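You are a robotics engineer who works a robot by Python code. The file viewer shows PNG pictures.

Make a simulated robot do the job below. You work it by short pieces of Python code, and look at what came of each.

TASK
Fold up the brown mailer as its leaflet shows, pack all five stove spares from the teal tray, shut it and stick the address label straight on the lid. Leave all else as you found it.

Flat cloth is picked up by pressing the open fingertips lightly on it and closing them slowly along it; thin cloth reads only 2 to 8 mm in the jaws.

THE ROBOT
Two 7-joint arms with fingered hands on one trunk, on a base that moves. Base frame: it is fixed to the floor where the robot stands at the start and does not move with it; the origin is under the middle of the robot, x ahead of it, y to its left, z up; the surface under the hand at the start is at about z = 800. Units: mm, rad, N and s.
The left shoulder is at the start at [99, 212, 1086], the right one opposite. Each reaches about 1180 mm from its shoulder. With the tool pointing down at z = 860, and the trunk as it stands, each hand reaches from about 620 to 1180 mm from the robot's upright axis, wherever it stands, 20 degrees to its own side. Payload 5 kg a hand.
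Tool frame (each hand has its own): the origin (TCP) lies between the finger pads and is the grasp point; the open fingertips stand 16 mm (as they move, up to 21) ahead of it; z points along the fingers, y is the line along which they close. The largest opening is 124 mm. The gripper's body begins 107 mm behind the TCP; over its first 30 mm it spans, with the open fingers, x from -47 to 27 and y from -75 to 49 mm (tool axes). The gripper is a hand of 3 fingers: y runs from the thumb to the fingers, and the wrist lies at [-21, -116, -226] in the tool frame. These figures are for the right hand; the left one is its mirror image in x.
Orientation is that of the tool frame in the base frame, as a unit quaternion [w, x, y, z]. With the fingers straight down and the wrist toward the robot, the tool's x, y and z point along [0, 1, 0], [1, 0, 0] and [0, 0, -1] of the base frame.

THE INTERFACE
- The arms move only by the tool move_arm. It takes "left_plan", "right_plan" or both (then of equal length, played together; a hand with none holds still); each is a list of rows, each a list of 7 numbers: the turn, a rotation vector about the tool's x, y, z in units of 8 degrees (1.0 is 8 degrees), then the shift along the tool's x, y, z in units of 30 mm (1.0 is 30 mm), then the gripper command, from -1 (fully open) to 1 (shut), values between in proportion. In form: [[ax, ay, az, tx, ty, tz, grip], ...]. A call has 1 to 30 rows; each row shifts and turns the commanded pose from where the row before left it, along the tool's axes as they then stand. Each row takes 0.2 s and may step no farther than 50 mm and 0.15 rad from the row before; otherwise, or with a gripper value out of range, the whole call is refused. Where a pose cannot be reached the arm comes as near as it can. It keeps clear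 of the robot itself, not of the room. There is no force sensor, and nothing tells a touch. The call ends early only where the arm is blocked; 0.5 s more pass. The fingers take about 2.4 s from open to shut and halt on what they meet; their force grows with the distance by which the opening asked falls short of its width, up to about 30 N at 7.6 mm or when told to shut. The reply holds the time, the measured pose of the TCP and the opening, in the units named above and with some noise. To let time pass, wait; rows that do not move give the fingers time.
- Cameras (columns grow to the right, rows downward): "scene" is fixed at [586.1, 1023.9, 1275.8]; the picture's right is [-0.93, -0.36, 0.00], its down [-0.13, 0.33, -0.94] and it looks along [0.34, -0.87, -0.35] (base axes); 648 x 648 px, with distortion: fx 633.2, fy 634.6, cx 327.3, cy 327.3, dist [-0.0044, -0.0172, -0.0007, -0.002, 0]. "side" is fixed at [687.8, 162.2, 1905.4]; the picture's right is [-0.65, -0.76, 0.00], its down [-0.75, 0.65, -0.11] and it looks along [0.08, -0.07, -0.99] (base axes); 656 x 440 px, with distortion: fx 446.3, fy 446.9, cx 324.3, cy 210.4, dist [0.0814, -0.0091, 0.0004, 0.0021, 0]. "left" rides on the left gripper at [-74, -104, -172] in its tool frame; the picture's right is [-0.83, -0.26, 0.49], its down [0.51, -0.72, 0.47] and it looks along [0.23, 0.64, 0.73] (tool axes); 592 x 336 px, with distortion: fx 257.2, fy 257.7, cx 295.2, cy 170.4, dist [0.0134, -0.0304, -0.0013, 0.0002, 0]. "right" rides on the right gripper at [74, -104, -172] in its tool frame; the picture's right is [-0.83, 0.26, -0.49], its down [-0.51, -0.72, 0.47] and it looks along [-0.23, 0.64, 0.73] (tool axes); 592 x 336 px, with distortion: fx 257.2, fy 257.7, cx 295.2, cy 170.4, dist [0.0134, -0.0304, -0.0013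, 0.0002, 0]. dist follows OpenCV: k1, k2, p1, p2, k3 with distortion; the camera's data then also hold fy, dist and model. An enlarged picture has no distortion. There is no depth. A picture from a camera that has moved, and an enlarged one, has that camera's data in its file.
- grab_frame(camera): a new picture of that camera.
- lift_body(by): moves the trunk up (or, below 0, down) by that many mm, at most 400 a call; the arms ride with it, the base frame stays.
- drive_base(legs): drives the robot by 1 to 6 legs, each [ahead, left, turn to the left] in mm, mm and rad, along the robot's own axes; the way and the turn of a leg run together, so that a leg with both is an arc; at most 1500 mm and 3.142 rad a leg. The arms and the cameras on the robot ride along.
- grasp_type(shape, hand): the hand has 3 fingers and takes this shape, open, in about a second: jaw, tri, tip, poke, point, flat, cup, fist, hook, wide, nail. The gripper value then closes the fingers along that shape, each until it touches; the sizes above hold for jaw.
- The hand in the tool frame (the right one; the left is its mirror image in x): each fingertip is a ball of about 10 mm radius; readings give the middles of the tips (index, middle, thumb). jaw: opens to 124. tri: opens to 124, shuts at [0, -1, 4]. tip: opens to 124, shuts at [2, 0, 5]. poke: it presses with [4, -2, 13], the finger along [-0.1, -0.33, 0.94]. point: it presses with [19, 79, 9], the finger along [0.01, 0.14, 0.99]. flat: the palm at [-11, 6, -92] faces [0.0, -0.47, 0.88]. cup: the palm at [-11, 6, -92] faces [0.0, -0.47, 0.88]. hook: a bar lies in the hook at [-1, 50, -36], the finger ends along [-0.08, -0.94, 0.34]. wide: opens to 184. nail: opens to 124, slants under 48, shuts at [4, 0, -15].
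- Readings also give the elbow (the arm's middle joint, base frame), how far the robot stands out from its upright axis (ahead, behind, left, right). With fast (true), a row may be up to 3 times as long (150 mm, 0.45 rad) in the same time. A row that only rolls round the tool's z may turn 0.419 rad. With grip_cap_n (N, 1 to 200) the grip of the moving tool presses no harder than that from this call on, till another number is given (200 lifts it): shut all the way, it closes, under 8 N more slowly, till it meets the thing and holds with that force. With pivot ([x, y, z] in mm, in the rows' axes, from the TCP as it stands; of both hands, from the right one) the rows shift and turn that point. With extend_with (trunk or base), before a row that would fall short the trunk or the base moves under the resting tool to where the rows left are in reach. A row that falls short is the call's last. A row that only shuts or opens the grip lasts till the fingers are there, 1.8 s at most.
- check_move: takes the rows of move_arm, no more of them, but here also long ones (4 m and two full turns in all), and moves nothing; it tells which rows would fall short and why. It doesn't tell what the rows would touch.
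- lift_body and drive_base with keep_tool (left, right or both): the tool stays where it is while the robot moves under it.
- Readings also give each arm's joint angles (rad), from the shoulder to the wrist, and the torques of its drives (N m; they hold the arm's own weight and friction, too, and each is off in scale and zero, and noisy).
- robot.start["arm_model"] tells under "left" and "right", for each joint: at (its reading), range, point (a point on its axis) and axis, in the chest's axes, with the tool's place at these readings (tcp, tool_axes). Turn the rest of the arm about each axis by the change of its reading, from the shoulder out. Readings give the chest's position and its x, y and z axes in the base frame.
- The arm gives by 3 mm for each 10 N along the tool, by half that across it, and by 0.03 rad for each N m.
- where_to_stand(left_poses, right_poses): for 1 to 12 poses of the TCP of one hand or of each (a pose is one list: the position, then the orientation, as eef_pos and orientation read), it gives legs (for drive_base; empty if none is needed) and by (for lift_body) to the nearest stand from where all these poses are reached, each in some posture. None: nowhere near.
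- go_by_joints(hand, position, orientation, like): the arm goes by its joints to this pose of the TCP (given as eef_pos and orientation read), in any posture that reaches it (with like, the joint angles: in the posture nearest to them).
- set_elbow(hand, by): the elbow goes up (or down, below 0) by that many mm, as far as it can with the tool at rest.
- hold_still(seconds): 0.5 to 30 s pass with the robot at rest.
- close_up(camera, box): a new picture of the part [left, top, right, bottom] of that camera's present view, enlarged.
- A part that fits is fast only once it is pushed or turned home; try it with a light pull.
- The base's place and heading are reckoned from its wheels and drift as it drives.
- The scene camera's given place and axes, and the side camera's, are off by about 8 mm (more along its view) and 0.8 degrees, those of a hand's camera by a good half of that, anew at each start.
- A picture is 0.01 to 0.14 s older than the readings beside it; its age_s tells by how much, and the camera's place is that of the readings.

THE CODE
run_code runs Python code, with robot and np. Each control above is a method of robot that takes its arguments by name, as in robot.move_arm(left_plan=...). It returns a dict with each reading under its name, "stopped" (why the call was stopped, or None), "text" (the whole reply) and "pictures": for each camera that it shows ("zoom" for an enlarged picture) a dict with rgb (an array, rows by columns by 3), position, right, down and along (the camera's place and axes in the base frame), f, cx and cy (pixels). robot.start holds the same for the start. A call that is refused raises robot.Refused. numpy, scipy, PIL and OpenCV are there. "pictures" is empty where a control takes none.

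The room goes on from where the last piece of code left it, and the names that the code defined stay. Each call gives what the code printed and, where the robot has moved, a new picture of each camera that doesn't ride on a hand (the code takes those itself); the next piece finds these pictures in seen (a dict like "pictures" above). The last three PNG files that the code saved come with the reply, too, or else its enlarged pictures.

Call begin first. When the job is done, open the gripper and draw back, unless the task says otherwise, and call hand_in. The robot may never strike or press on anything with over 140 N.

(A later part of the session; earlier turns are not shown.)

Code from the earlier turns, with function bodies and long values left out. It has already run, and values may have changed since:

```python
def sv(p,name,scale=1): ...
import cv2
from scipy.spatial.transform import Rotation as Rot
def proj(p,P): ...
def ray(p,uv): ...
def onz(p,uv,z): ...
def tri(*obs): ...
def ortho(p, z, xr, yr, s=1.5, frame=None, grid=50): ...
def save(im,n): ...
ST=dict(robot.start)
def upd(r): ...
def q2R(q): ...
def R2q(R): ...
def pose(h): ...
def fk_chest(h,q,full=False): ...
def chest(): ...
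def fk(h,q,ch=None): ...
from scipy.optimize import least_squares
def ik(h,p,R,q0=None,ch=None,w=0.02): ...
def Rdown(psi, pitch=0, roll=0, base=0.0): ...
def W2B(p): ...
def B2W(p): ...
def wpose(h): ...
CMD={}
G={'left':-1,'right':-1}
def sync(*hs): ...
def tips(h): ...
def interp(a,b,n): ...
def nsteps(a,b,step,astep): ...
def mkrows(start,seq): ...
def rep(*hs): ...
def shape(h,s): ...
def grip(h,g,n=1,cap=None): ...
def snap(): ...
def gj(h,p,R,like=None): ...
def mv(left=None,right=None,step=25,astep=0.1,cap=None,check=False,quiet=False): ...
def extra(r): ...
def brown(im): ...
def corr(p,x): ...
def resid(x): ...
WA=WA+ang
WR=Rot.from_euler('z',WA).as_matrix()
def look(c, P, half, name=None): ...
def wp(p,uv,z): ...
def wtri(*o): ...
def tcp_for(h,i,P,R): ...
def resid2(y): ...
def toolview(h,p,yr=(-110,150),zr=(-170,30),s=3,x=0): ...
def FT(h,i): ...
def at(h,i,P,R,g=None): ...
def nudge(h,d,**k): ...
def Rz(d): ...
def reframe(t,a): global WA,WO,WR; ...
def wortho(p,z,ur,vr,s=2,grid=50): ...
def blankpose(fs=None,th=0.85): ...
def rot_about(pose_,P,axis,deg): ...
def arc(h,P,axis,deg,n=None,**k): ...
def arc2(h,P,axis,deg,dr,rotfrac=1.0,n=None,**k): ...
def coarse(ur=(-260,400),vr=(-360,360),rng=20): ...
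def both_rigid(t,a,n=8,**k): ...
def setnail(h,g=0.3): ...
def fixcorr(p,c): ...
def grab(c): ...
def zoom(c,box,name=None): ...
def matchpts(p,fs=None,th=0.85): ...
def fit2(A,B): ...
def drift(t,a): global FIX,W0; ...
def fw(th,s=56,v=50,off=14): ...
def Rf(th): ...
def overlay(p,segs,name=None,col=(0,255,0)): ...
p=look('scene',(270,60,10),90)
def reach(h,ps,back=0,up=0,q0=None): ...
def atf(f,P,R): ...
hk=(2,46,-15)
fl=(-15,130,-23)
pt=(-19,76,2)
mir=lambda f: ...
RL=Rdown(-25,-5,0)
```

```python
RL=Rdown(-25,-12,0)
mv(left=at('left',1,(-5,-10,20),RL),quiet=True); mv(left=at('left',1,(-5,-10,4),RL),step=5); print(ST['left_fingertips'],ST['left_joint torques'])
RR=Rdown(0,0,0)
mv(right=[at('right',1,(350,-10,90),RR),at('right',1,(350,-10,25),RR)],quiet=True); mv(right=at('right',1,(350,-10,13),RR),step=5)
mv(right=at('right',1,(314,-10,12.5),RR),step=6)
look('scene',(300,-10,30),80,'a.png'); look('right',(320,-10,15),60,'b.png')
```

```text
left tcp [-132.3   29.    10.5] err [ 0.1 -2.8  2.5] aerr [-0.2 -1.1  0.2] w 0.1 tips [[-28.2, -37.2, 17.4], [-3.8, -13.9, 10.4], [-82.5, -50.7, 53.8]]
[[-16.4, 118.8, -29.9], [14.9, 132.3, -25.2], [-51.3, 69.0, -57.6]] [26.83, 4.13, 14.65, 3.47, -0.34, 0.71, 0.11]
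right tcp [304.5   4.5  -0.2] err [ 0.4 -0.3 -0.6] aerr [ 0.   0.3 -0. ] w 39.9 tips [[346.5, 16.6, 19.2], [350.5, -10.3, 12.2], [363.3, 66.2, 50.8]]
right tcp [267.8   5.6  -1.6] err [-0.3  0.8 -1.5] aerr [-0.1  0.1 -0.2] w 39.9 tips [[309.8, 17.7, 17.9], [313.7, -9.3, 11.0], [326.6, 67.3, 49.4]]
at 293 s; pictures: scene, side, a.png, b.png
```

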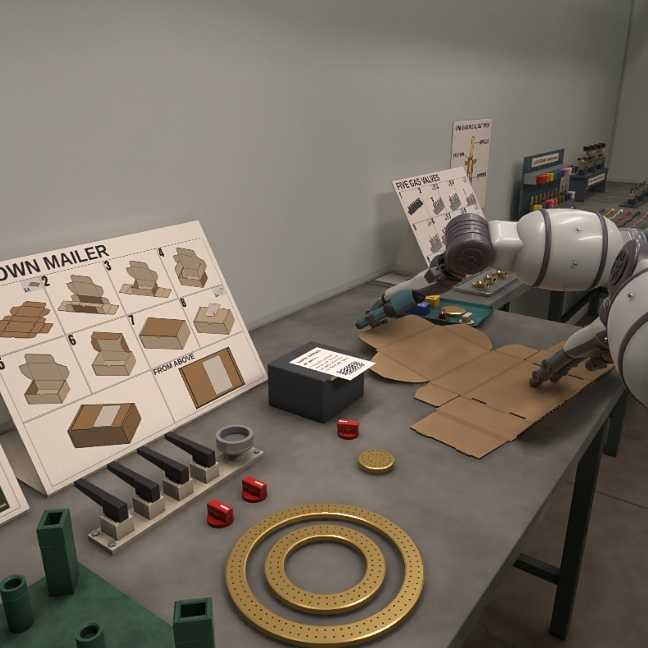

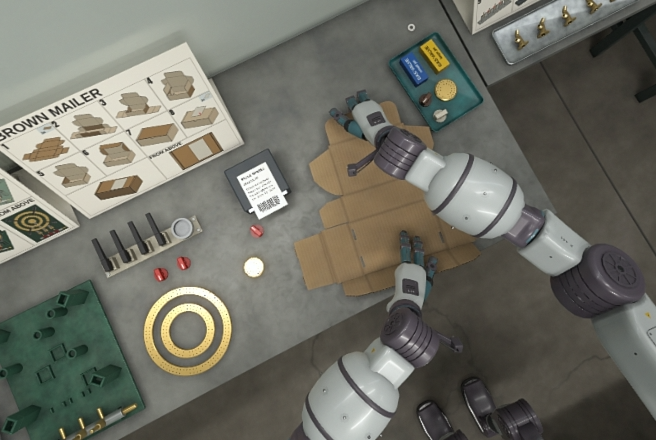

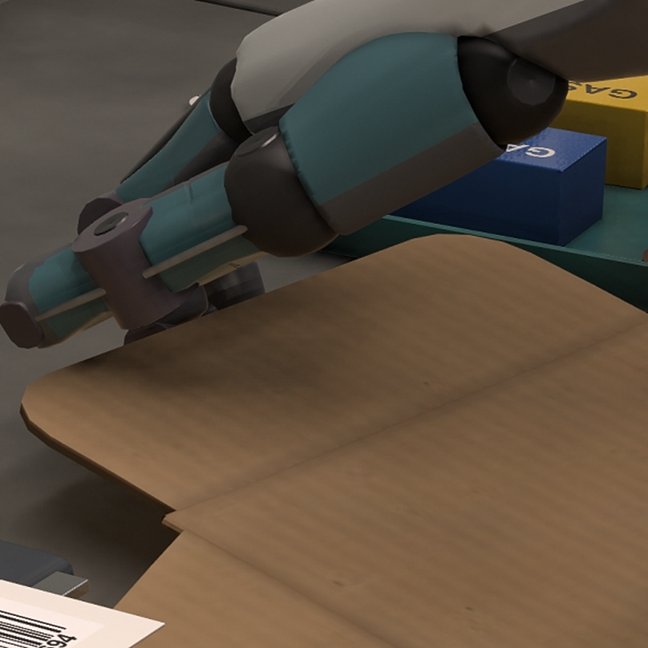

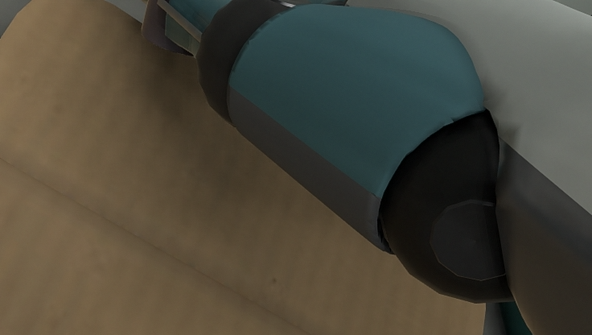

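```python
t,a,n=blankpose(); print(t,a,n); reframe(t,a)
def chain(b,l,t,s=50,off=13,v=-10):
    b,l,t=np.radians([b,b+l,b+l+t]); e=lambda a:np.array([np.cos(a),0,np.sin(a)])
    return np.array([67.5,v,2])+68*e(b)+129*e(l)+s*e(t)+off*np.array([np.sin(t),0,-np.cos(t)])
def ch(b): e=min(b,35); return chain(b,3+0.8*e,3+0.24*e)
def Rh(b): return Rdown(15*min(1,b/70),28*min(1,b/45))
print(ch(2),ch(4),tips('right')[1])
mv(right=[at('right',1,ch(b),Rh(b)) for b in np.arange(4,37,2)])
look('scene',(150,-10,110),170,'a.png')
```

```text
[-4.6 -0.7] 0.4363758393021492 7
[315.1 -10.   15.2] [314.  -10.   29.2] [318.2 -11.   11. ]
right tcp [155.6  -1.3 177.1] err [-0.8 -0.9 -0.8] aerr [-0.1  0.3 -0.3] w 39.9 tips [[185.2, 14.9, 211.0], [195.0, -11.1, 206.1], [182.3, 64.6, 246.5]]
at 297 s; pictures: scene, side, a.png
```

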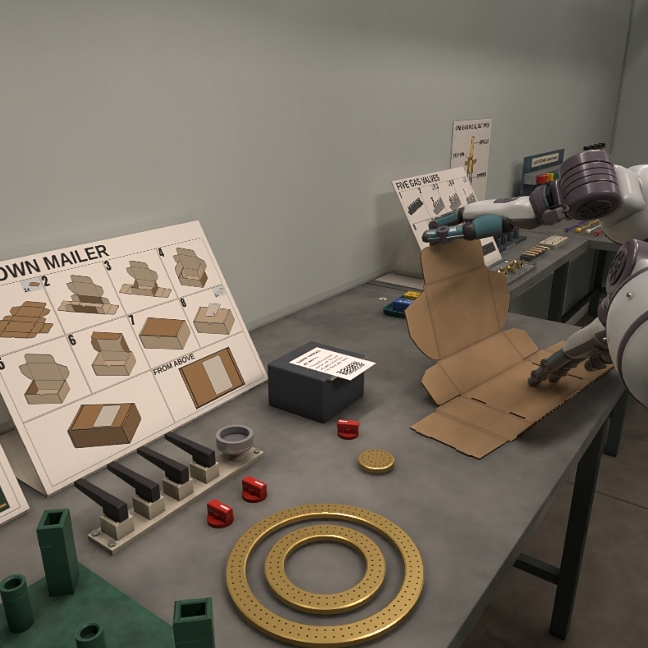

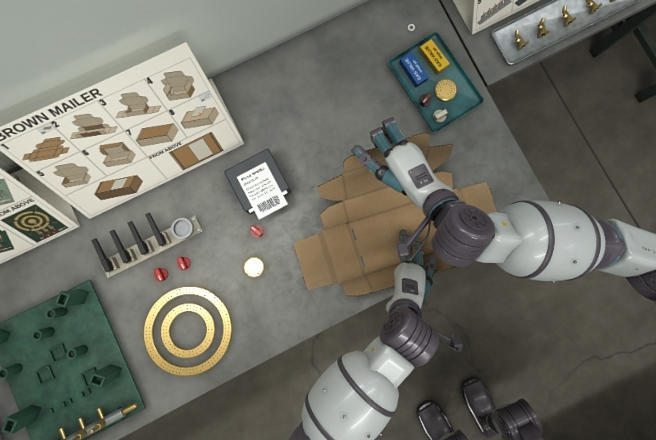

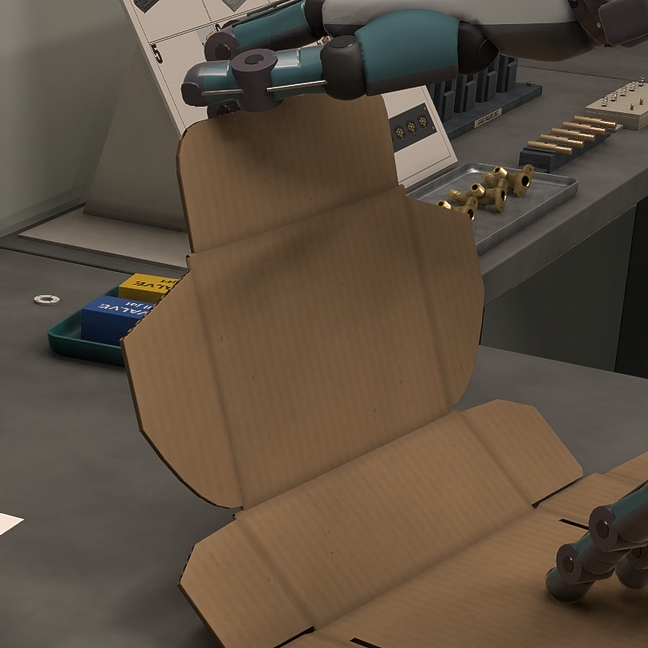

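```python
PAN={}
def addp(n,par,hp,ax,pts): PAN[n]=(par,np.array(hp,float),np.array(ax,float),np.array([(a,b,1.5) for a,b in pts],float))
addp('floor',None,(0,0,0),(1,0,0),[(-67.5,107.5),(67,107.5),(67,-107.5),(-67.5,-107.5),(-67.5,107.5)])
addp('front','floor',(-67.5,0,1.5),(0,1,0),[(-67.5,104),(-135.5,104),(-135.5,-104),(-67.5,-104)])
addp('back','floor',(67,0,1.5),(0,-1,0),[(67,104),(134.5,104),(134.5,-104),(67,-104)])
addp('lid','back',(134.5,0,1.5),(0,-1,0),[(134.5,96.5),(264,96.5),(264,-96.5),(134.5,-96.5)])
addp('tuck','lid',(264,0,1.5),(0,-1,0),[(264,92),(305,92),(320,86),(327,70),(327,-70),(320,-86),(305,-92),(264,-92)])
for s,k in((1,'L'),(-1,'R')):
    ear=[(70,104),(70,163),(73,166),(117,166),(130,141),(133,104)]
    addp('eF'+k,'front',(0,104*s,1.5),(s,0,0),[(-a,b*s) for a,b in ear]); addp('eB'+k,'back',(0,104*s,1.5),(s,0,0),[(a-.5,b*s) for a,b in ear])
    addp('w'+k,'lid',(0,96.5*s,1.5),(s,0,0),[(a,b*s) for a,b in[(138,96.5),(139,106),(152,128),(170,143),(191,157),(236,157),(255,96.5)]])
    addp('s'+k,'floor',(0,107.5*s,1.5),(s,0,0),[(-67,107.5*s),(-67,176*s),(67,176*s),(67,107.5*s)])
    addp('p'+k,'s'+k,(0,176*s,1.5),(s,0,0),[(-63,176*s),(-63,183*s),(63,183*s),(63,176*s)])
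    addp('i'+k,'p'+k,(0,183*s,1.5),(s,0,0),[(a,b*s) for a,b in[(-63,183),(-60.5,250.5),(-46,250.5),(-45,253),(-24,253),(-23,250.5),(23,250.5),(24,253),(45,253),(46,250.5),(60.5,250.5),(63,183)]])
ANG={n:0. for n in PAN}
def ptf(n,ang):
    par,hp,ax,_=PAN[n]
    if par is None: return np.eye(3),np.zeros(3)
    R,t=ptf(par,ang); Q=Rot.from_rotvec(ax*np.radians(ang[n])).as_matrix(); return R@Q,R@(hp-Q@hp)+t
def ppt(n,u,v,z=1.5,**kw):
    R,t=ptf(n,{**ANG,**kw}); return R@np.array([u,v,z],float)+t
def wire(**kw):
    ang={**ANG,**kw}; out=[]
    for n in PAN: R,t=ptf(n,ang); out.append(PAN[n][3]@R.T+t)
    return out
def fitang(obs,names,move=False):
    # obs: (picture, uv, panel, u, v)
    def f(x):
        kw=dict(zip(names,x)); o=[]
        for p,uv,n,u,v in obs:
            X=ppt(n,u,v,**kw)
            if move: X=Rz(x[-1])@X+[x[-3],x[-2],0]
            o+=list(proj(p,W2B(X))-np.array(uv))
        return o
    s=least_squares(f,[ANG[n] for n in names]+([0,0,0] if move else [])); ANG.update(dict(zip(names,s.x))); print({n:round(ANG[n],1) for n in names},s.x[len(names):],'res',np.abs(s.fun).max().round(1)); return s.x
p=look('scene',(150,-10,110),170); ANG.update(front=53,back=36,lid=31,tuck=11)
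fitang([(p,(238,514),'back',134.5,104),(p,(465,412),'back',134.5,-104),(p,(188,257),'lid',264,96.5),(p,(402,186),'lid',264,-96.5),(p,(192,124),'tuck',327,72),(p,(123,342),'wL',236,157),(p,(179,585),'eBL',116.5,166)],['back','lid','tuck','wL','eBL'])
overlay(p,wire(),'a.png'); print(tips('right'),ppt('tuck',327,-10))
```

```text
{'back': np.float64(41.7), 'lid': np.float64(27.8), 'tuck': np.float64(1.8), 'wL': np.float64(0.1), 'eBL': np.float64(-1.8)} [] res 4.2
[[185.2  14.9 211. ]
 [195.  -11.1 206.1]
 [182.3  64.6 246.5]] [182.9 -10.  227.4]
at 297 s; pictures: a.png
```

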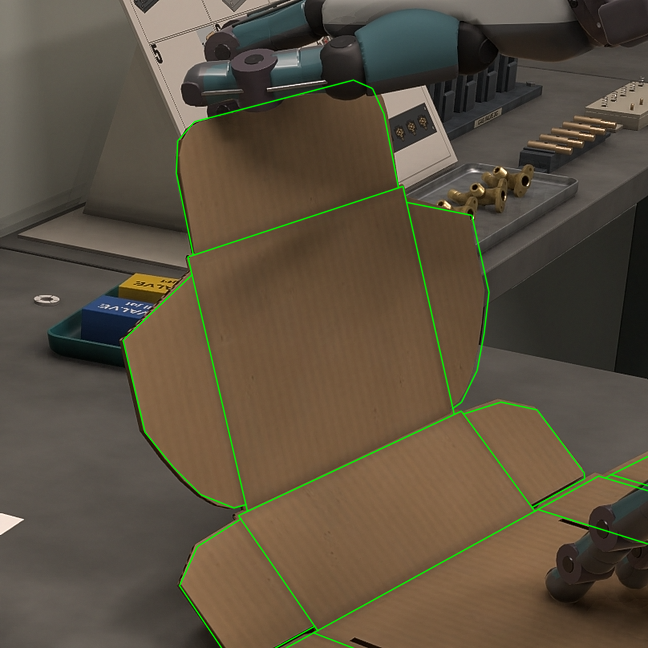

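```python
def ch(b): return chain(b,0.65*b,2,s=47,off=10)
print(ch(41.7),tips('right')[1])
mv(right=[at('right',1,ch(b),Rh(b)) for b in np.arange(43,66,2)])
p1=look('scene',(110,-10,120),170); 
mv(right=[at('right',1,ch(b),Rh(b)) for b in np.arange(63,30,-3)])
p2=look('scene',(110,-10,120),170)
save(np.hstack([overlay(p1,wire(back=65,lid=42)),p2['rgb']]),'a.png')
```

```text
[189.8 -10.  208.6] [195.  -11.1 206.1]
right tcp [ 16.2  -4.3 201.4] err [ 1.5 -0.3 -0.4] aerr [ 0.2 -0.2 -0.4] w 39.8 tips [[40.9, 13.2, 238.8], [53.2, -10.7, 234.2], [28.4, 62.0, 274.5]]
right tcp [194.4   0.6 148.2] err [ 0.7  0.6 -1.5] aerr [-0.1 -0.  -0.4] w 39.7 tips [[224.5, 16.7, 181.1], [234.4, -9.6, 176.1], [223.9, 66.3, 216.6]]
at 303 s; pictures: scene, side, a.png
```

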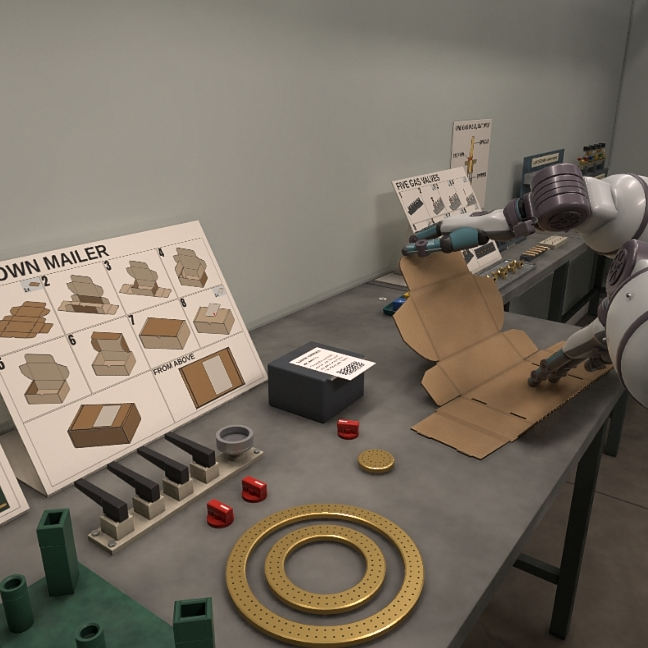

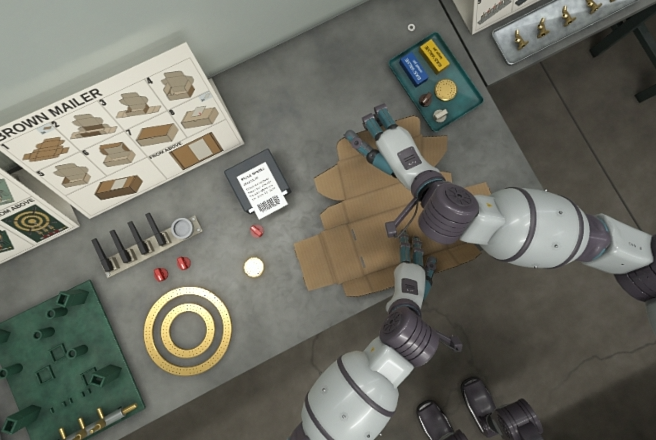

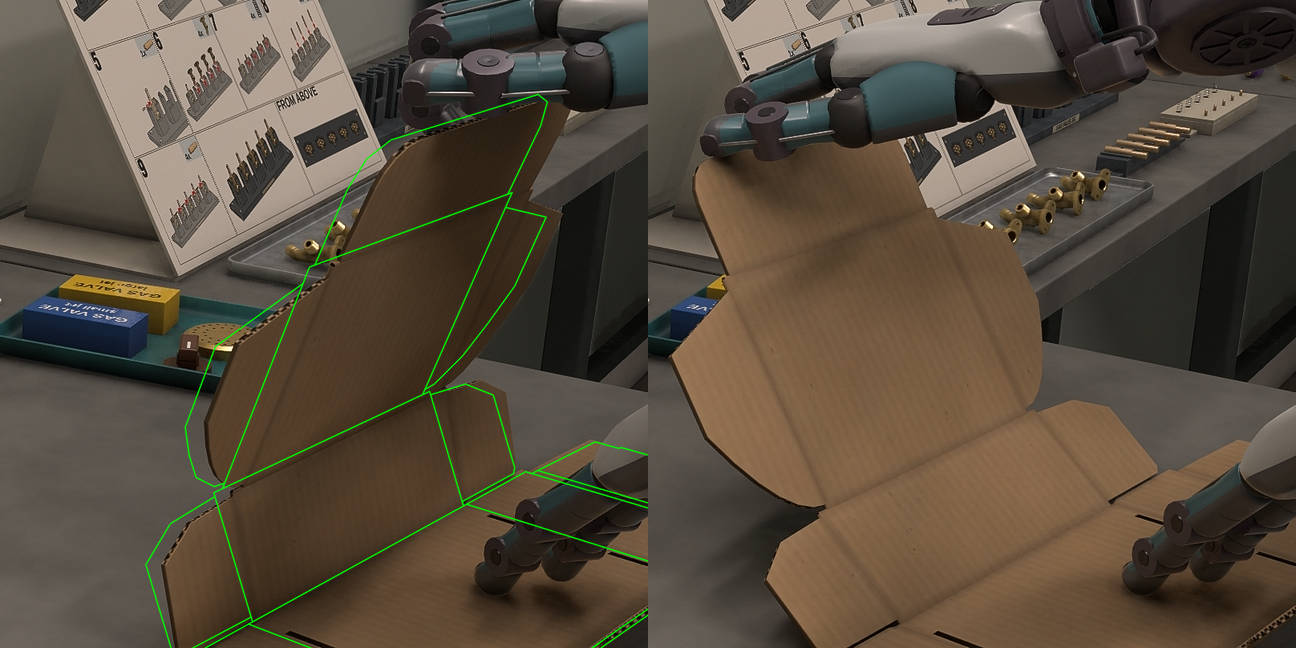

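```python
fitang([(p2,(818-648,515),'back',134.5,104),(p2,(1036-648,410),'back',134.5,-104),(p2,(725-648,277),'lid',264,96.5),(p2,(935-648,209),'lid',264,-96.5),(p2,(671-648,356),'wL',236,157)],['back','lid'])
mv(right=[at('right',1,ch(b),Rh(b)) for b in np.arange(30,17,-2)])
p2=look('scene',(150,-10,90),160); overlay(p2,wire(),'a.png'); sv(p2,'b.png')
```

```text
{'back': np.float64(38.4), 'lid': np.float64(17.3)} [] res 1.7
right tcp [246.1   1.9  81.2] err [ 0.1  0.  -0.6] aerr [ 0.4  0.1 -0.1] w 40.0 tips [[282.6, 15.4, 109.3], [289.5, -10.3, 102.3], [289.6, 66.2, 143.2]]
at 304 s; pictures: scene, side, a.png, b.png
```

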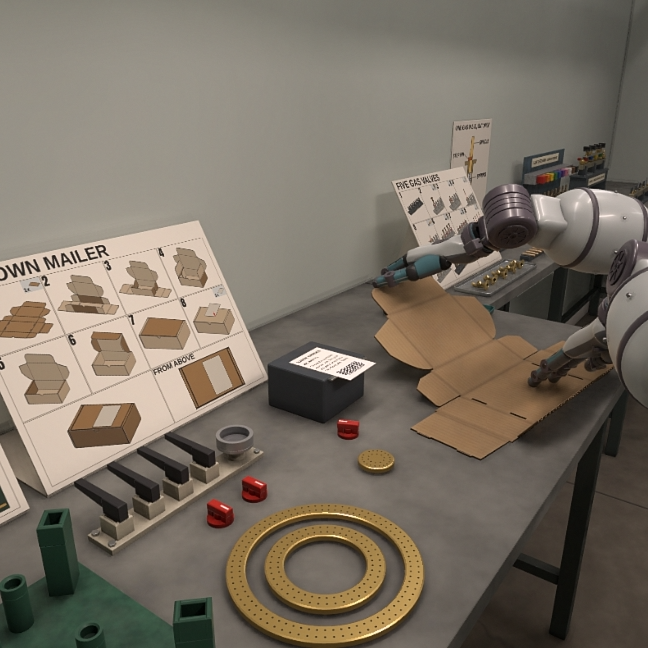

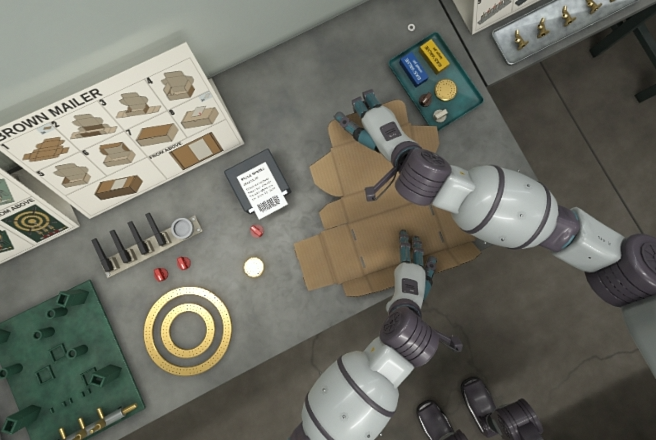

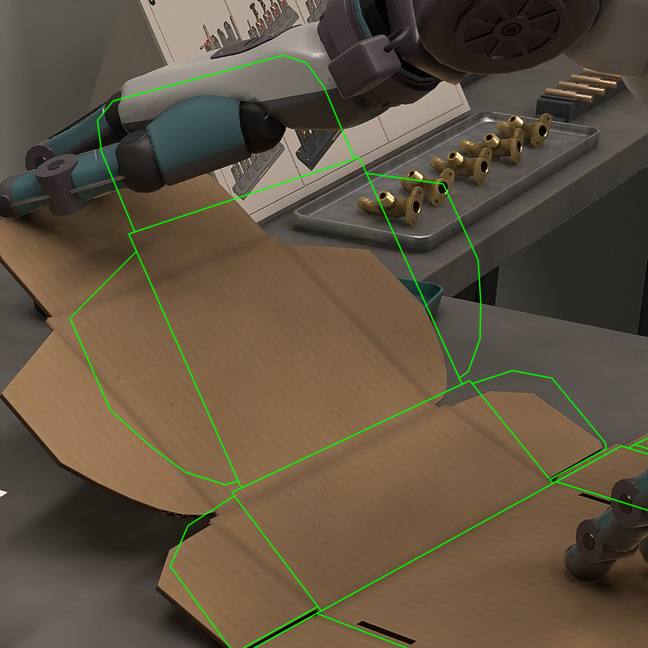

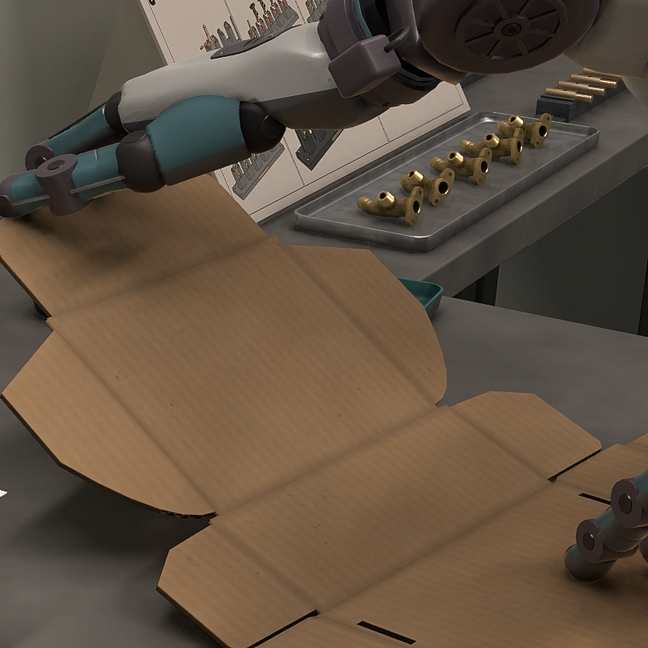

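```python
fitang([(p2,(210,523),'back',134.5,104),(p2,(452,407),'back',134.5,-104),(p2,(46,321),'lid',264,96.5),(p2,(276,237),'lid',264,-96.5),(p2,(2,397),'wL',236,157)],['back','lid'])
print(ppt('tuck',327,0),tips('right')); look('right',(290,20,120),60,'b.png')
mv(right=[(CMD['right'][0]+[14,0,8],None),(CMD['right'][0]+[28,0,22],None),(CMD['right'][0]+[25,0,70],None)],step=8)
p2=look('scene',(170,-10,90),170); overlay(p2,wire(),'a.png')
```

```text
{'back': np.float64(20.6), 'lid': np.float64(11.8)} [] res 3.6
[291.7   0.  129.9] [[282.6  15.4 109.3]
 [289.5 -10.3 102.3]
 [289.6  66.2 143.2]]
right tcp [272.4   1.3 150.9] err [ 1.4 -0.6 -0.9] aerr [ 0.4 -0.  -0.1] w 39.7 tips [[308.8, 15.9, 178.6], [315.8, -10.8, 172.1], [315.7, 65.7, 212.9]]
at 308 s; pictures: scene, side, b.png, a.png
```

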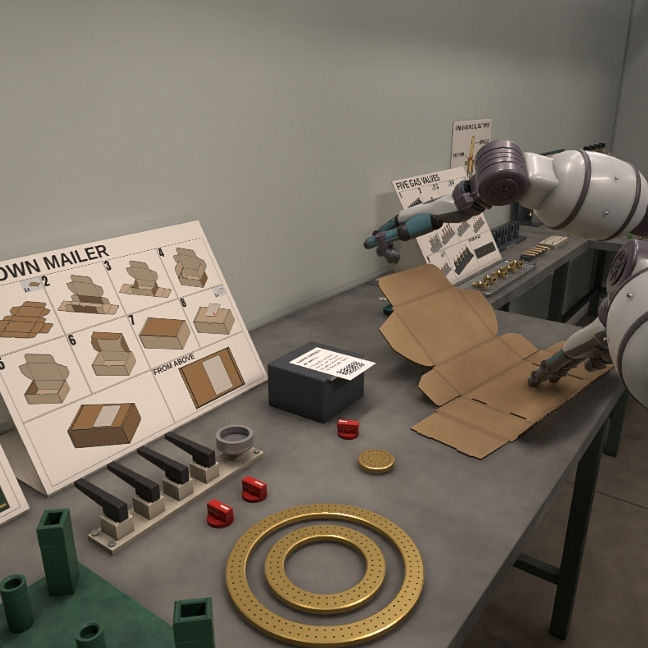

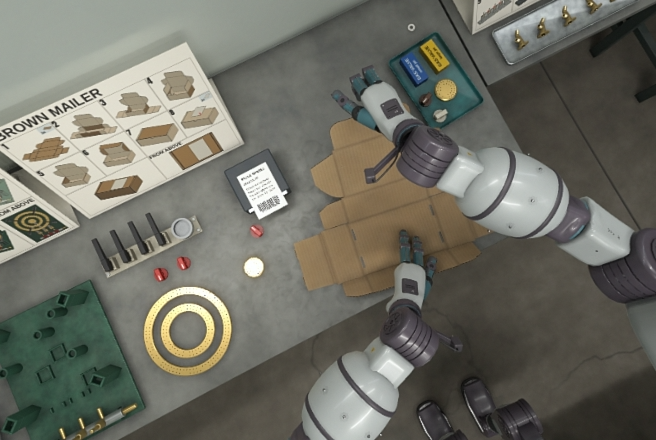

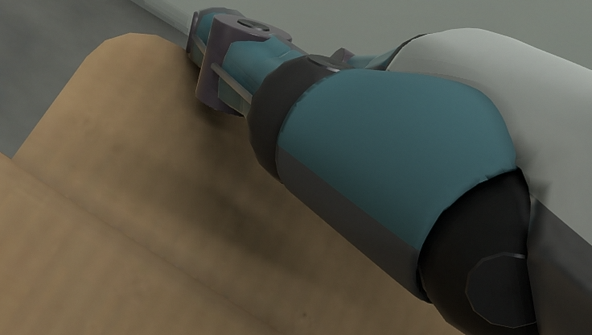

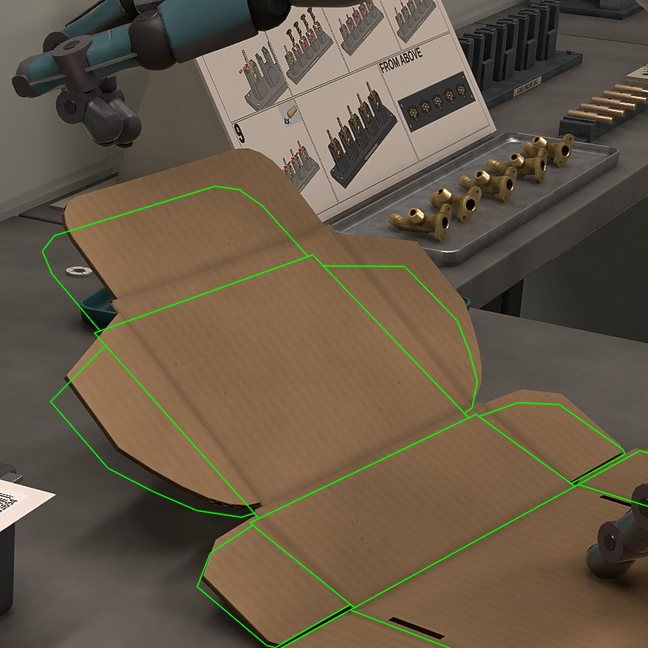

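```python
fitang([(p2,(255,513),'back',134.5,104),(p2,(487,401),'back',134.5,-104),(p2,(112,303),'lid',264,96.5),(p2,(330,225),'lid',264,-96.5),(p2,(66,377),'wL',236,157)],['back','lid'])
# right-hand sphere model (tool frame)
def hand_links(sh,g,ft=None):
    f=(g+1)/2; L=lambda a,b:np.array(a,float)*(1-f)+np.array(b,float)*f
    curl=[(-18,45,-97),(-15,42,-36),(-13,5,-38),(-13,-4,-57)]
    if sh=='jaw':
        I=L([(12,40,-92),(11,75,-48),(10,80,-13),(9,71,4)],[(12,40,-92),(10,42,-36),(9,26,-4),(8,8,5)]); M=L([(-18,45,-97),(-17,83,-47),(-16,85,-10),(-16,72,5)],[(-18,45,-97),(-17,47,-33),(-16,27,-2),(-16,8,5)]); T=L([(5,-33,-105),(3,-48,-60),(1,-61,-19),(0,-72,3)],[(5,-33,-105),(3,-38,-55),(1,-24,-16),(0,-11,5)])
    elif sh=='nail':
        I=[(12,40,-92),(8,65,-45),(5,52,-21),(3,32,-14)]; M=curl; T=[(5,-33,-105),(4,-50,-62),(3,-55,-21),(3,-31,-15)]
    elif sh=='tip':
        I=L([(12,40,-92),(6,57,-42),(2,63,-11),(0,69,4)],[(12,40,-92),(8,38,-38),(4,26,-5),(2,10,5)]); M=curl; T=L([(5,-33,-105),(6,-48,-60),(7,-58,-19),(8,-66,4)],[(5,-33,-105),(3,-38,-55),(2,-24,-16),(2,-11,5)])
    elif sh=='poke':
        I=[(12,40,-92),(8,22,-43),(6,10,-11),(4.5,1,5)]; M=curl; T=[(5,-33,-105),(5,-50,-60),(8,-20,-30),(10,-3,-47)]
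    elif sh=='point':
        I=[(12,40,-92),(16,57,-39),(18,67,-10),(19,75,3)]; M=[(-18,45,-97),(-16,31,-35),(-14,-4,-46),(-14,-8,-68)]; T=[(8,-25,-105),(15,-22,-55),(20,13,-26),(23,37,-31)]
    elif sh=='flat':
        I=[(12,40,-92),(14,78,-60),(15,102,-41),(16,118,-28)]; M=[(-18,45,-97),(-17,92,-60),(-16,116,-38),(-15,130,-23)]; T=[(22,-35,-110),(36,12,-88),(45,48,-68),(52,69,-57)]
    elif sh=='hook':
        I=[(12,40,-92),(12,78,-55),(12,62,-26),(12,42,-19)]; M=[(-18,45,-97),(-17,82,-52),(-16,66,-20),(-15,46,-12)]; T=[(22,-35,-110),(42,8,-85),(55,40,-62),(62,59,-52)]
    out={'I':np.array(I,float),'M':np.array(M,float),'T':np.array(T,float)}
    return out
def spheres(h,sh,g):
    S=[];N=[]
    def seg(a,b,ra,rb,n,name):
        for s in np.linspace(0,1,n): S.append(np.r_[np.array(a)*(1-s)+np.array(b)*s,ra*(1-s)+rb*s]); N.append(name)
    for k,P in hand_links(sh,g).items():
        r=(17,15,12.5,10.5) if k=='T' else (12,12.5,11.5,9.5)
        seg(P[0],P[1],r[0],r[1],6,k+'1'); seg(P[1],P[2],min(r[1],12.5),r[2],5,k+'2'); seg(P[2]*.65+P[3]*.35,P[3],r[3],r[3],3,k+'3')
    for x in(-18,12): seg((x,30,-103),(x*.8,-10,-121),18,20,4,'palm'); seg((x*.8,-10,-121),(x*.6,-50,-143),20,26,4,'palm')
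    seg((-5,-62,-160),(-15,-95,-195),32,36,3,'wrist'); seg((-40,-116,-226),(0,-116,-226),46,46,3,'wrist'); seg((74,-104,-172),(30,-100,-190),20,12,4,'cam')
    S=np.array(S)
    if h=='left': S[:,0]*=-1
    return S,np.array(N)
from matplotlib.path import Path as _P
```

```text
{'back': np.float64(27.9), 'lid': np.float64(10.3)} [] res 4.5
Traceback (most recent call last):
  File "code48", line 34, in <module>
    from matplotlib.path import Path as _P
ModuleNotFoundError: No module named 'matplotlib'
at 308 s; pictures: none, as the robot has not moved
```

```python
def pdist(n,ang,C):
    R,t=ptf(n,ang); L=(C-t)@R; P=PAN[n][3][:,:2]; A=P; B=np.roll(P,-1,0); q=L[:,:2]
    d=B-A; dd=np.maximum((d*d).sum(1),1e-9); s=np.clip(((q[:,None]-A)*d).sum(2)/dd,0,1); e=np.linalg.norm(q[:,None]-(A+s[...,None]*d),axis=2).min(1)
    cond=(A[:,1]>q[:,1:2])!=(B[:,1]>q[:,1:2]); xi=A[:,0]+(q[:,1:2]-A[:,1])*d[:,0]/np.where(abs(d[:,1])<1e-9,1e-9,d[:,1]); ins=((cond&(q[:,0:1]<xi)).sum(1)%2)==1
    e=np.where(ins,0,e); return np.hypot(e,np.maximum(abs(L[:,2]-1.5)-1.5,0))
OBS={}
def obsdist(k,C):
    c,a,half,top=OBS[k]; L=(W2B(C)-np.r_[c,800])@Rz(a); d=np.c_[np.maximum(abs(L[:,:2])-half,0),np.maximum(L[:,2]-top,0)]; return np.linalg.norm(d,axis=1)
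def hs(h,ps,sh=None,g=None):
    S,N=spheres(h,sh or ST[h+'_shape'],(ps[2] if len(ps)>2 else G[h]) if g is None else g); return ps[0]+S[:,:3]@ps[1].T,S[:,3],N
def clear(h,ps,sh=None,g=None,lim=8,other=None,**kw):
    C,r,N=hs(h,ps,sh,g); ang={**ANG,**kw}; out=[]
    def add(name,d):
        for part in np.unique(N[d<lim]): out.append((round(float(d[N==part].min())),part+'-'+name))
    for n in PAN: add(n,pdist(n,ang,C)-r)
    add('table',C[:,2]-r)
    for k in OBS: add(k,obsdist(k,C)-r)
    if other is not None:
        C2,r2,_=other; add('other',(np.linalg.norm(C[:,None]-C2,axis=2)-r2).min(1)-r-10)
    return ' '.join('%s:%d'%(n,d) for d,n in sorted(out)[:9])
p=zoom('side',[200,20,540,330],'_z.jpg'); save(wortho(p,20,(-200,500),(-400,450),s=1.2),'a.png')
```

```text
at 308 s; pictures: a.png
```

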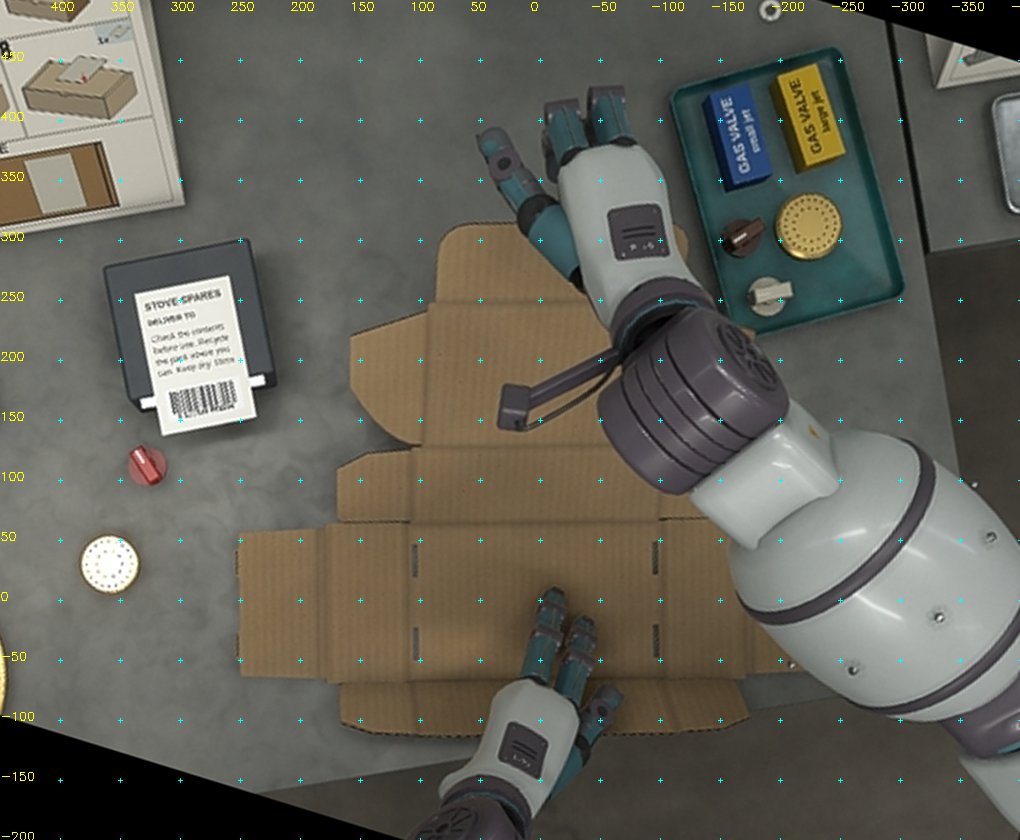

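```python
def addobs(k,c,a,half,top): OBS[k]=(W2B((c[0],c[1],0))[:2],a+np.degrees(WA),np.array(half,float),top)
addobs('tray',(340,-207),15.2,(110,74),38); addobs('disp',(214,286),11,(76,62),72); addobs('knob',(112,328),0,(18,18),28); addobs('cap',(30,358),0,(25,25),14); addobs('leaflet',(420,480),9,(120,175),260)
FI=(16,118,-28)
oth=hs('left',CMD['left'])
def lidpt(b,l,s,v,off): return ppt('lid',134.5+s,v,1.5-off,back=b,lid=l)
for b,l,s,psi,pit,rol in((28,10,65,110,15,0),(28,10,65,110,15,15),(28,10,65,105,20,-15),(50,15,55,110,12,0),(75,15,35,110,8,0),(100,10,15,110,5,0),(130,5,5,105,5,0),(145,5,5,100,5,0)):
    ps=atf(FI,lidpt(b,l,s,-92,12),Rdown(psi,pit,rol)); print(b,ps[0],reach('right',[ps])[0],clear('right',ps,'flat',-1,other=oth,back=b,lid=l))
print(clear('left',CMD['left'],back=135,lid=10),'|',clear('left',CMD['left'],back=145,lid=10))
```

```text
28 [ 236.7 -186.8    6.2] ['X61'] I1-wR:-9 I2-wR:-7 T3-wR:-3 I3-lid:0 I3-wR:0 I2-lid:4 M1-wR:5 M2-wR:5 T2-wR:6
28 [ 229.1 -188.7    3.1] ['X111'] T3-wR:-3 I1-wR:-1 I2-wR:-1 I3-lid:1 I3-wR:1 T2-wR:3 I2-lid:4
28 [ 233.8 -185.7    1.9] ['0.44'] I1-wR:-12 I2-wR:-11 M1-wR:-6 T3-wR:-5 M2-wR:-4 I3-wR:-1 I3-lid:0 M2-lid:3 I2-lid:5
50 [ 197.  -189.5   46.1] ['X3'] T3-wR:-4 I3-lid:1 I2-wR:2 I3-wR:2 I1-wR:4 T2-wR:5 I2-lid:7
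75 [ 150.1 -192.7   57.6] ['0.45'] T3-wR:-8 I3-lid:1 I3-wR:2 T2-wR:5 I2-wR:6
100 [ 115.8 -194.7   48. ] ['0.52'] T3-wR:-6 I3-lid:1 I3-wR:2
130 [  73.8 -199.    27.1] ['0.62'] I3-lid:1 I3-back:2 I3-wR:2 T3-wR:3
145 [  49.1 -202.6   14.9] ['0.70'] I3-lid:1 I3-back:2 I3-wR:2
palm-tuck:-25 palm-lid:-11 wrist-tuck:-11 M3-floor:-9 M3-table:-6 M1-lid:-3 I3-floor:-2 I3-table:1 T2-front:5 | T1-tuck:-16 I1-lid:-12 M1-lid:-12 M3-floor:-9 T2-tuck:-7 M3-table:-6 T1-lid:-5 palm-lid:-5 M2-lid:-4
at 308 s; pictures: none, as the robot has not moved
```

```python
nudge('right',[-20,0,40],quiet=True)
mv(right=[((200,-200,220),Rdown(60,15)),((180,-300,160),Rdown(98,20))],quiet=True)
shape('right','flat'); grip('right',-1,2); print(ST['right_fingertips'],ST['right_joint angles'],B2W(ST['right_elbow']))
FI=FT('right',0)
Rin=Rdown(100,22,8)
for v in(-200,-170,-150,-120,-92):
    ps=atf(FI,lidpt(28,10,62,v,30),Rin); print(v,lidpt(28,10,62,v,30),reach('right',[ps])[0::2],clear('right',ps,'flat',-1,other=oth,lim=14))
```

```text
[[16.0, 118.6, -30.5], [-14.9, 131.0, -24.1], [51.0, 68.1, -56.9]] [1.772, 0.604, -0.726, 0.763, 1.902, -1.674, -1.405] [-211.5 -517.5  266.3]
-200 [ 193.9 -200.    47.7] (['X76'], array([-188.1, -427.1,  252.1])) M3-tray:-6 M2-tray:0 M1-tray:10
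-170 [ 193.9 -170.    47.7] (['X71'], array([-186. , -412.2,  249.9])) M3-tray:-1 M2-tray:0 M1-tray:10 I2-tray:13 I3-tray:13
-150 [ 193.9 -150.    47.7] (['X69'], array([-184.7, -402.2,  248.7])) M2-tray:3 I2-tray:9 M1-tray:10 I3-tray:11 M3-tray:12 I1-tray:13
-120 [ 193.9 -120.    47.7] (['X66'], array([-183.3, -387.2,  247. ])) I2-tray:9 I1-tray:10 M1-tray:13 M2-tray:13
-92 [193.9 -92.   47.7] (['X64'], array([-182.3, -373.2,  245.8])) T3-wR:-3 T1-tray:11 T2-wR:11
at 314 s; pictures: scene, side
```

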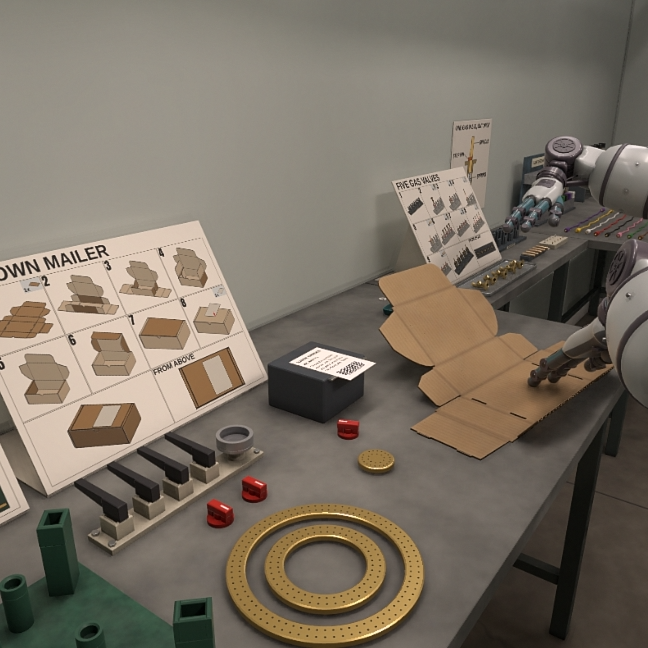

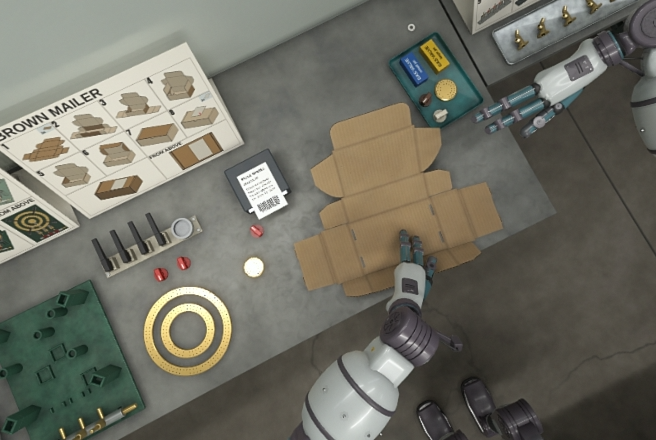

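```python
for psi in(85,92,100):
  for pit in(15,24):
    for rol in(-25,-12,0):
        R=Rdown(psi,pit,rol); a=atf(FI,lidpt(28,10,55,-175,26),R); b=atf(FI,lidpt(28,10,55,-100,26),R)
        print(psi,pit,rol,reach('right',[a,b])[0],clear('right',a,'flat',-1,lim=6),'|',clear('right',b,'flat',-1,lim=6))
```

```text
85 15 -25 ['1.01', '1.01']  | I1-wR:-12 M1-wR:-11 I2-wR:-10 M2-wR:-5 T3-wR:5
85 15 -12 ['0.81', '0.85'] M3-tray:1 | I1-wR:-11 I2-wR:-7 M1-wR:-5 T3-wR:3 M2-wR:5
85 15 0 ['0.63', '0.69'] M3-tray:-5 M2-tray:4 | I1-wR:-7 I2-wR:-3 T3-wR:2 M1-wR:6
85 24 -25 ['0.98', '0.90']  | I1-wR:-6 I2-wR:-4 M1-wR:-4 M2-wR:0 T3-eBR:6
85 24 -12 ['0.78', '0.83'] M3-tray:3 | I1-wR:-4 I2-wR:-1 M1-wR:3 T3-wR:6
85 24 0 ['0.60', '0.66'] M3-tray:-3 M2-tray:3 | I1-wR:0 I2-wR:2 T3-wR:3
92 15 -25 ['0.87', '0.91']  | M1-wR:-11 I1-wR:-10 I2-wR:-6 M2-wR:-2
92 15 -12 ['0.69', '0.75'] M3-tray:1 | I1-wR:-7 I2-wR:-3 M1-wR:-1 T3-wR:3
92 15 0 ['0.51', '0.58'] M3-tray:-4 M2-tray:4 | I1-wR:-3 I2-wR:0 T3-wR:1
92 24 -25 ['0.83', '0.86']  | I1-wR:-3 M1-wR:-2 I2-wR:0 M2-wR:3
92 24 -12 ['0.65', '0.71'] M3-tray:3 | I1-wR:0 I2-wR:3
92 24 0 ['0.29', '0.43'] M3-tray:-2 M2-tray:3 | T3-wR:4 I1-wR:5
100 15 -25 ['0.73', '0.78']  | M1-wR:-6 I1-wR:-5 I2-wR:-2 M2-wR:1
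100 15 -12 ['0.55', '0.61'] M3-tray:3 | I1-wR:-2 I2-wR:1 M1-wR:3 T3-wR:4
100 15 0 ['X22', 'X16'] M3-tray:-2 M2-tray:4 | T3-wR:0 I1-wR:2 I2-wR:4
100 24 -25 ['0.67', '0.74']  | I1-wR:2 M1-wR:2 I2-wR:4
100 24 -12 ['0.32', '0.45'] M3-tray:4 | I1-wR:5
100 24 0 ['X40', 'X32'] M3-tray:0 M2-tray:3 | T3-wR:5
at 314 s; pictures: none, as the robot has not moved
```

```python
def keyinterp(keys,n):
    K=np.array(keys,float); out=[]
    for a,b in zip(K[:-1],K[1:]):
        m=max(1,int(abs(b[0]-a[0])/n)); out+=[a+(b-a)*(i+1)/m for i in range(m)]
    return out
def bp(k): b,l,s,off,psi,pit,rol=k; return atf(FI,lidpt(b,l,s,-90,off),Rdown(psi,pit,rol))
R=Rdown(98,24,-20)
mv(right=[atf(FI,lidpt(28,10,55,-190,26)+[0,0,50],R),atf(FI,lidpt(28,10,55,-185,26),R)],quiet=True)
mv(right=atf(FI,lidpt(28,10,55,-90,26),R),step=12)
keys=[(28,10,55,26,98,24,-20),(32,10,55,12,98,24,-20),(50,14,50,12,102,20,-12),(75,12,35,12,108,12,-5),(100,8,15,12,110,6,0)]
ks=keyinterp(keys,3); print(reach('right',[bp(k) for k in ks[::3]])[0])
p1=look('scene',(110,-10,100),170)
mv(right=[bp(k) for k in ks])
p2=look('scene',(60,-10,120),170)
save(np.hstack([p1['rgb'],overlay(p2,wire(back=100,lid=8))]),'a.png')
```

```text
right tcp [ 224.8 -185.4  -24.8] err [-0.1 -1.  -1.9] aerr [ 0.1 -0.1 -0.5] w 119.0 tips [[185.8, -90.6, 45.4], [216.2, -77.3, 53.9], [151.7, -147.1, 35.7]]
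['0.75', '0.67', '0.61', '0.58', '0.55', '0.53', '0.53', '0.52']
right tcp [ 114.5 -192.2   42.4] err [-1.8  0.1 -0.8] aerr [ 0.9  0.4 -0.6] w 0.0 tips [[61.1, -88.7, 90.2], [86.5, -67.4, 82.3], [45.4, -151.2, 108.4]]
at 323 s; pictures: scene, side, a.png
```

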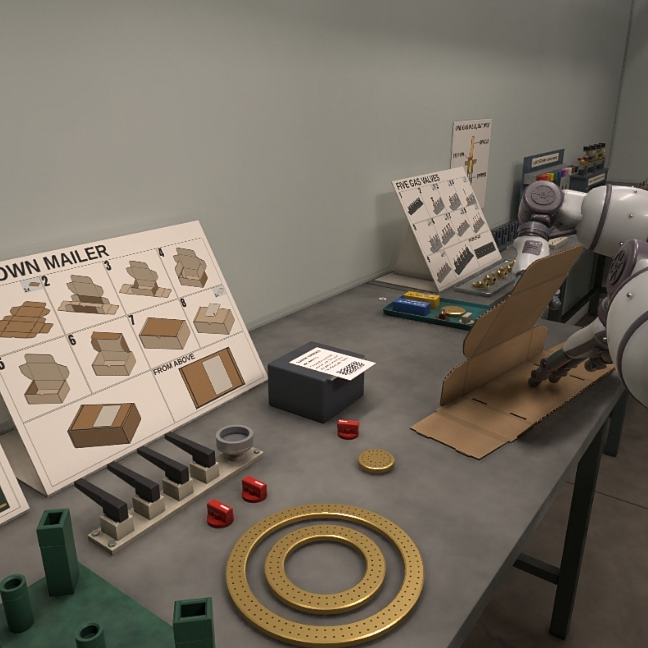

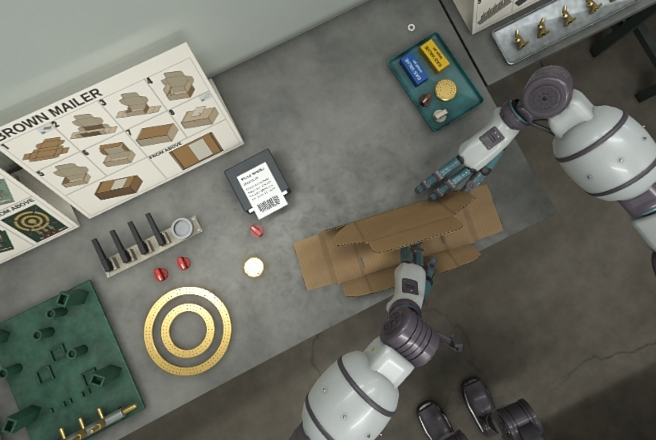

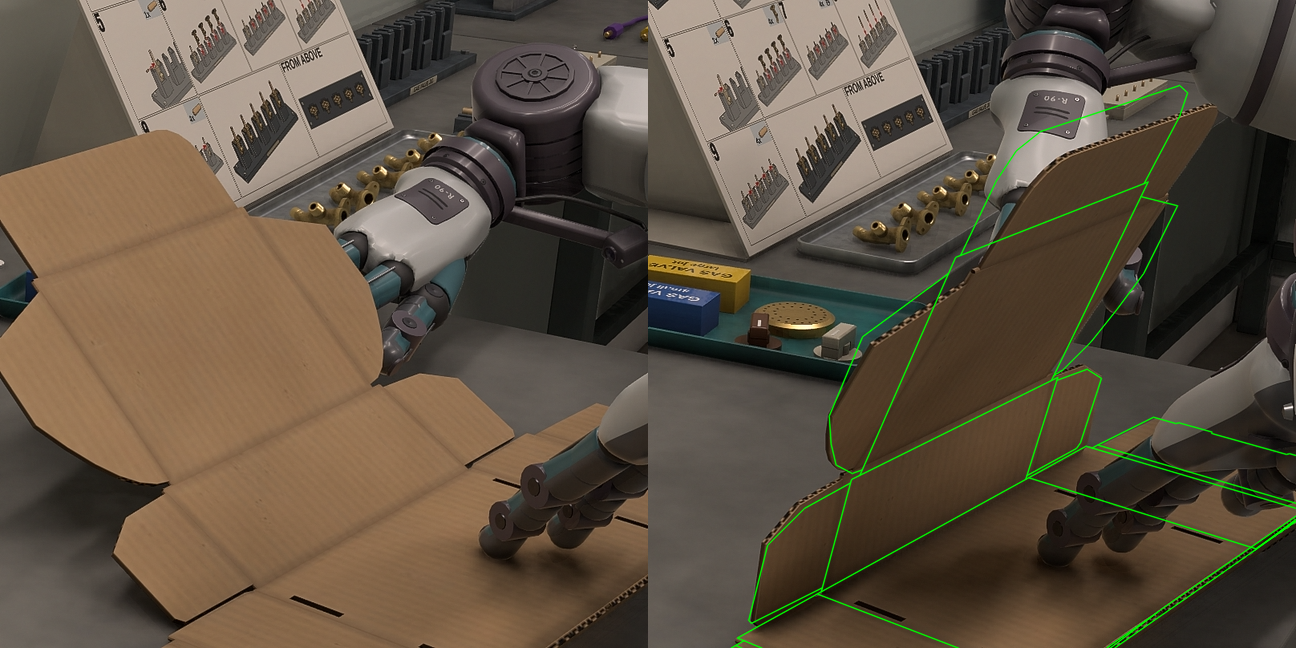

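```python
def bw(b,s=57,v=-92,off=12,psi=114,pit=0,rol=0): return atf(FI,ppt('back',67+s,v,1.5-off,back=b),Rdown(psi,pit,rol))
w=[bw(b) for b in range(96,136,3)]
print(reach('right',w[::3])[0],clear('right',w[-1],back=135,lid=-10,other=oth))
mv(right=w,step=6)
p1=look('scene',(20,-10,100),170)
robot.hold_still(seconds=2)
mv(right=[bw(b) for b in range(130,64,-5)])
p2=look('scene',(60,-10,120),170)
save(np.hstack([overlay(p1,wire(back=135,lid=-10)),p2['rgb']]),'a.png')
```

```text
['0.49', '0.51', '0.52', '0.53', '0.54'] I3-back:-1 I3-eBR:5 I3-lid:6
right tcp [  97.  -191.7   25.5] err [-1.1  2.2  5.7] aerr [1.9 0.7 0.1] w 0.0 tips [[34.8, -89.6, 59.7], [57.5, -66.9, 54.3], [22.4, -151.5, 86.8]]
right tcp [ 164.1 -193.3   16.4] err [-0.7  0.5 -1.2] aerr [ 0.1 -0.2 -0.1] w 118.9 tips [[101.8, -90.0, 46.2], [124.7, -67.5, 40.6], [88.7, -150.9, 75.1]]
at 333 s; pictures: scene, side, a.png
```

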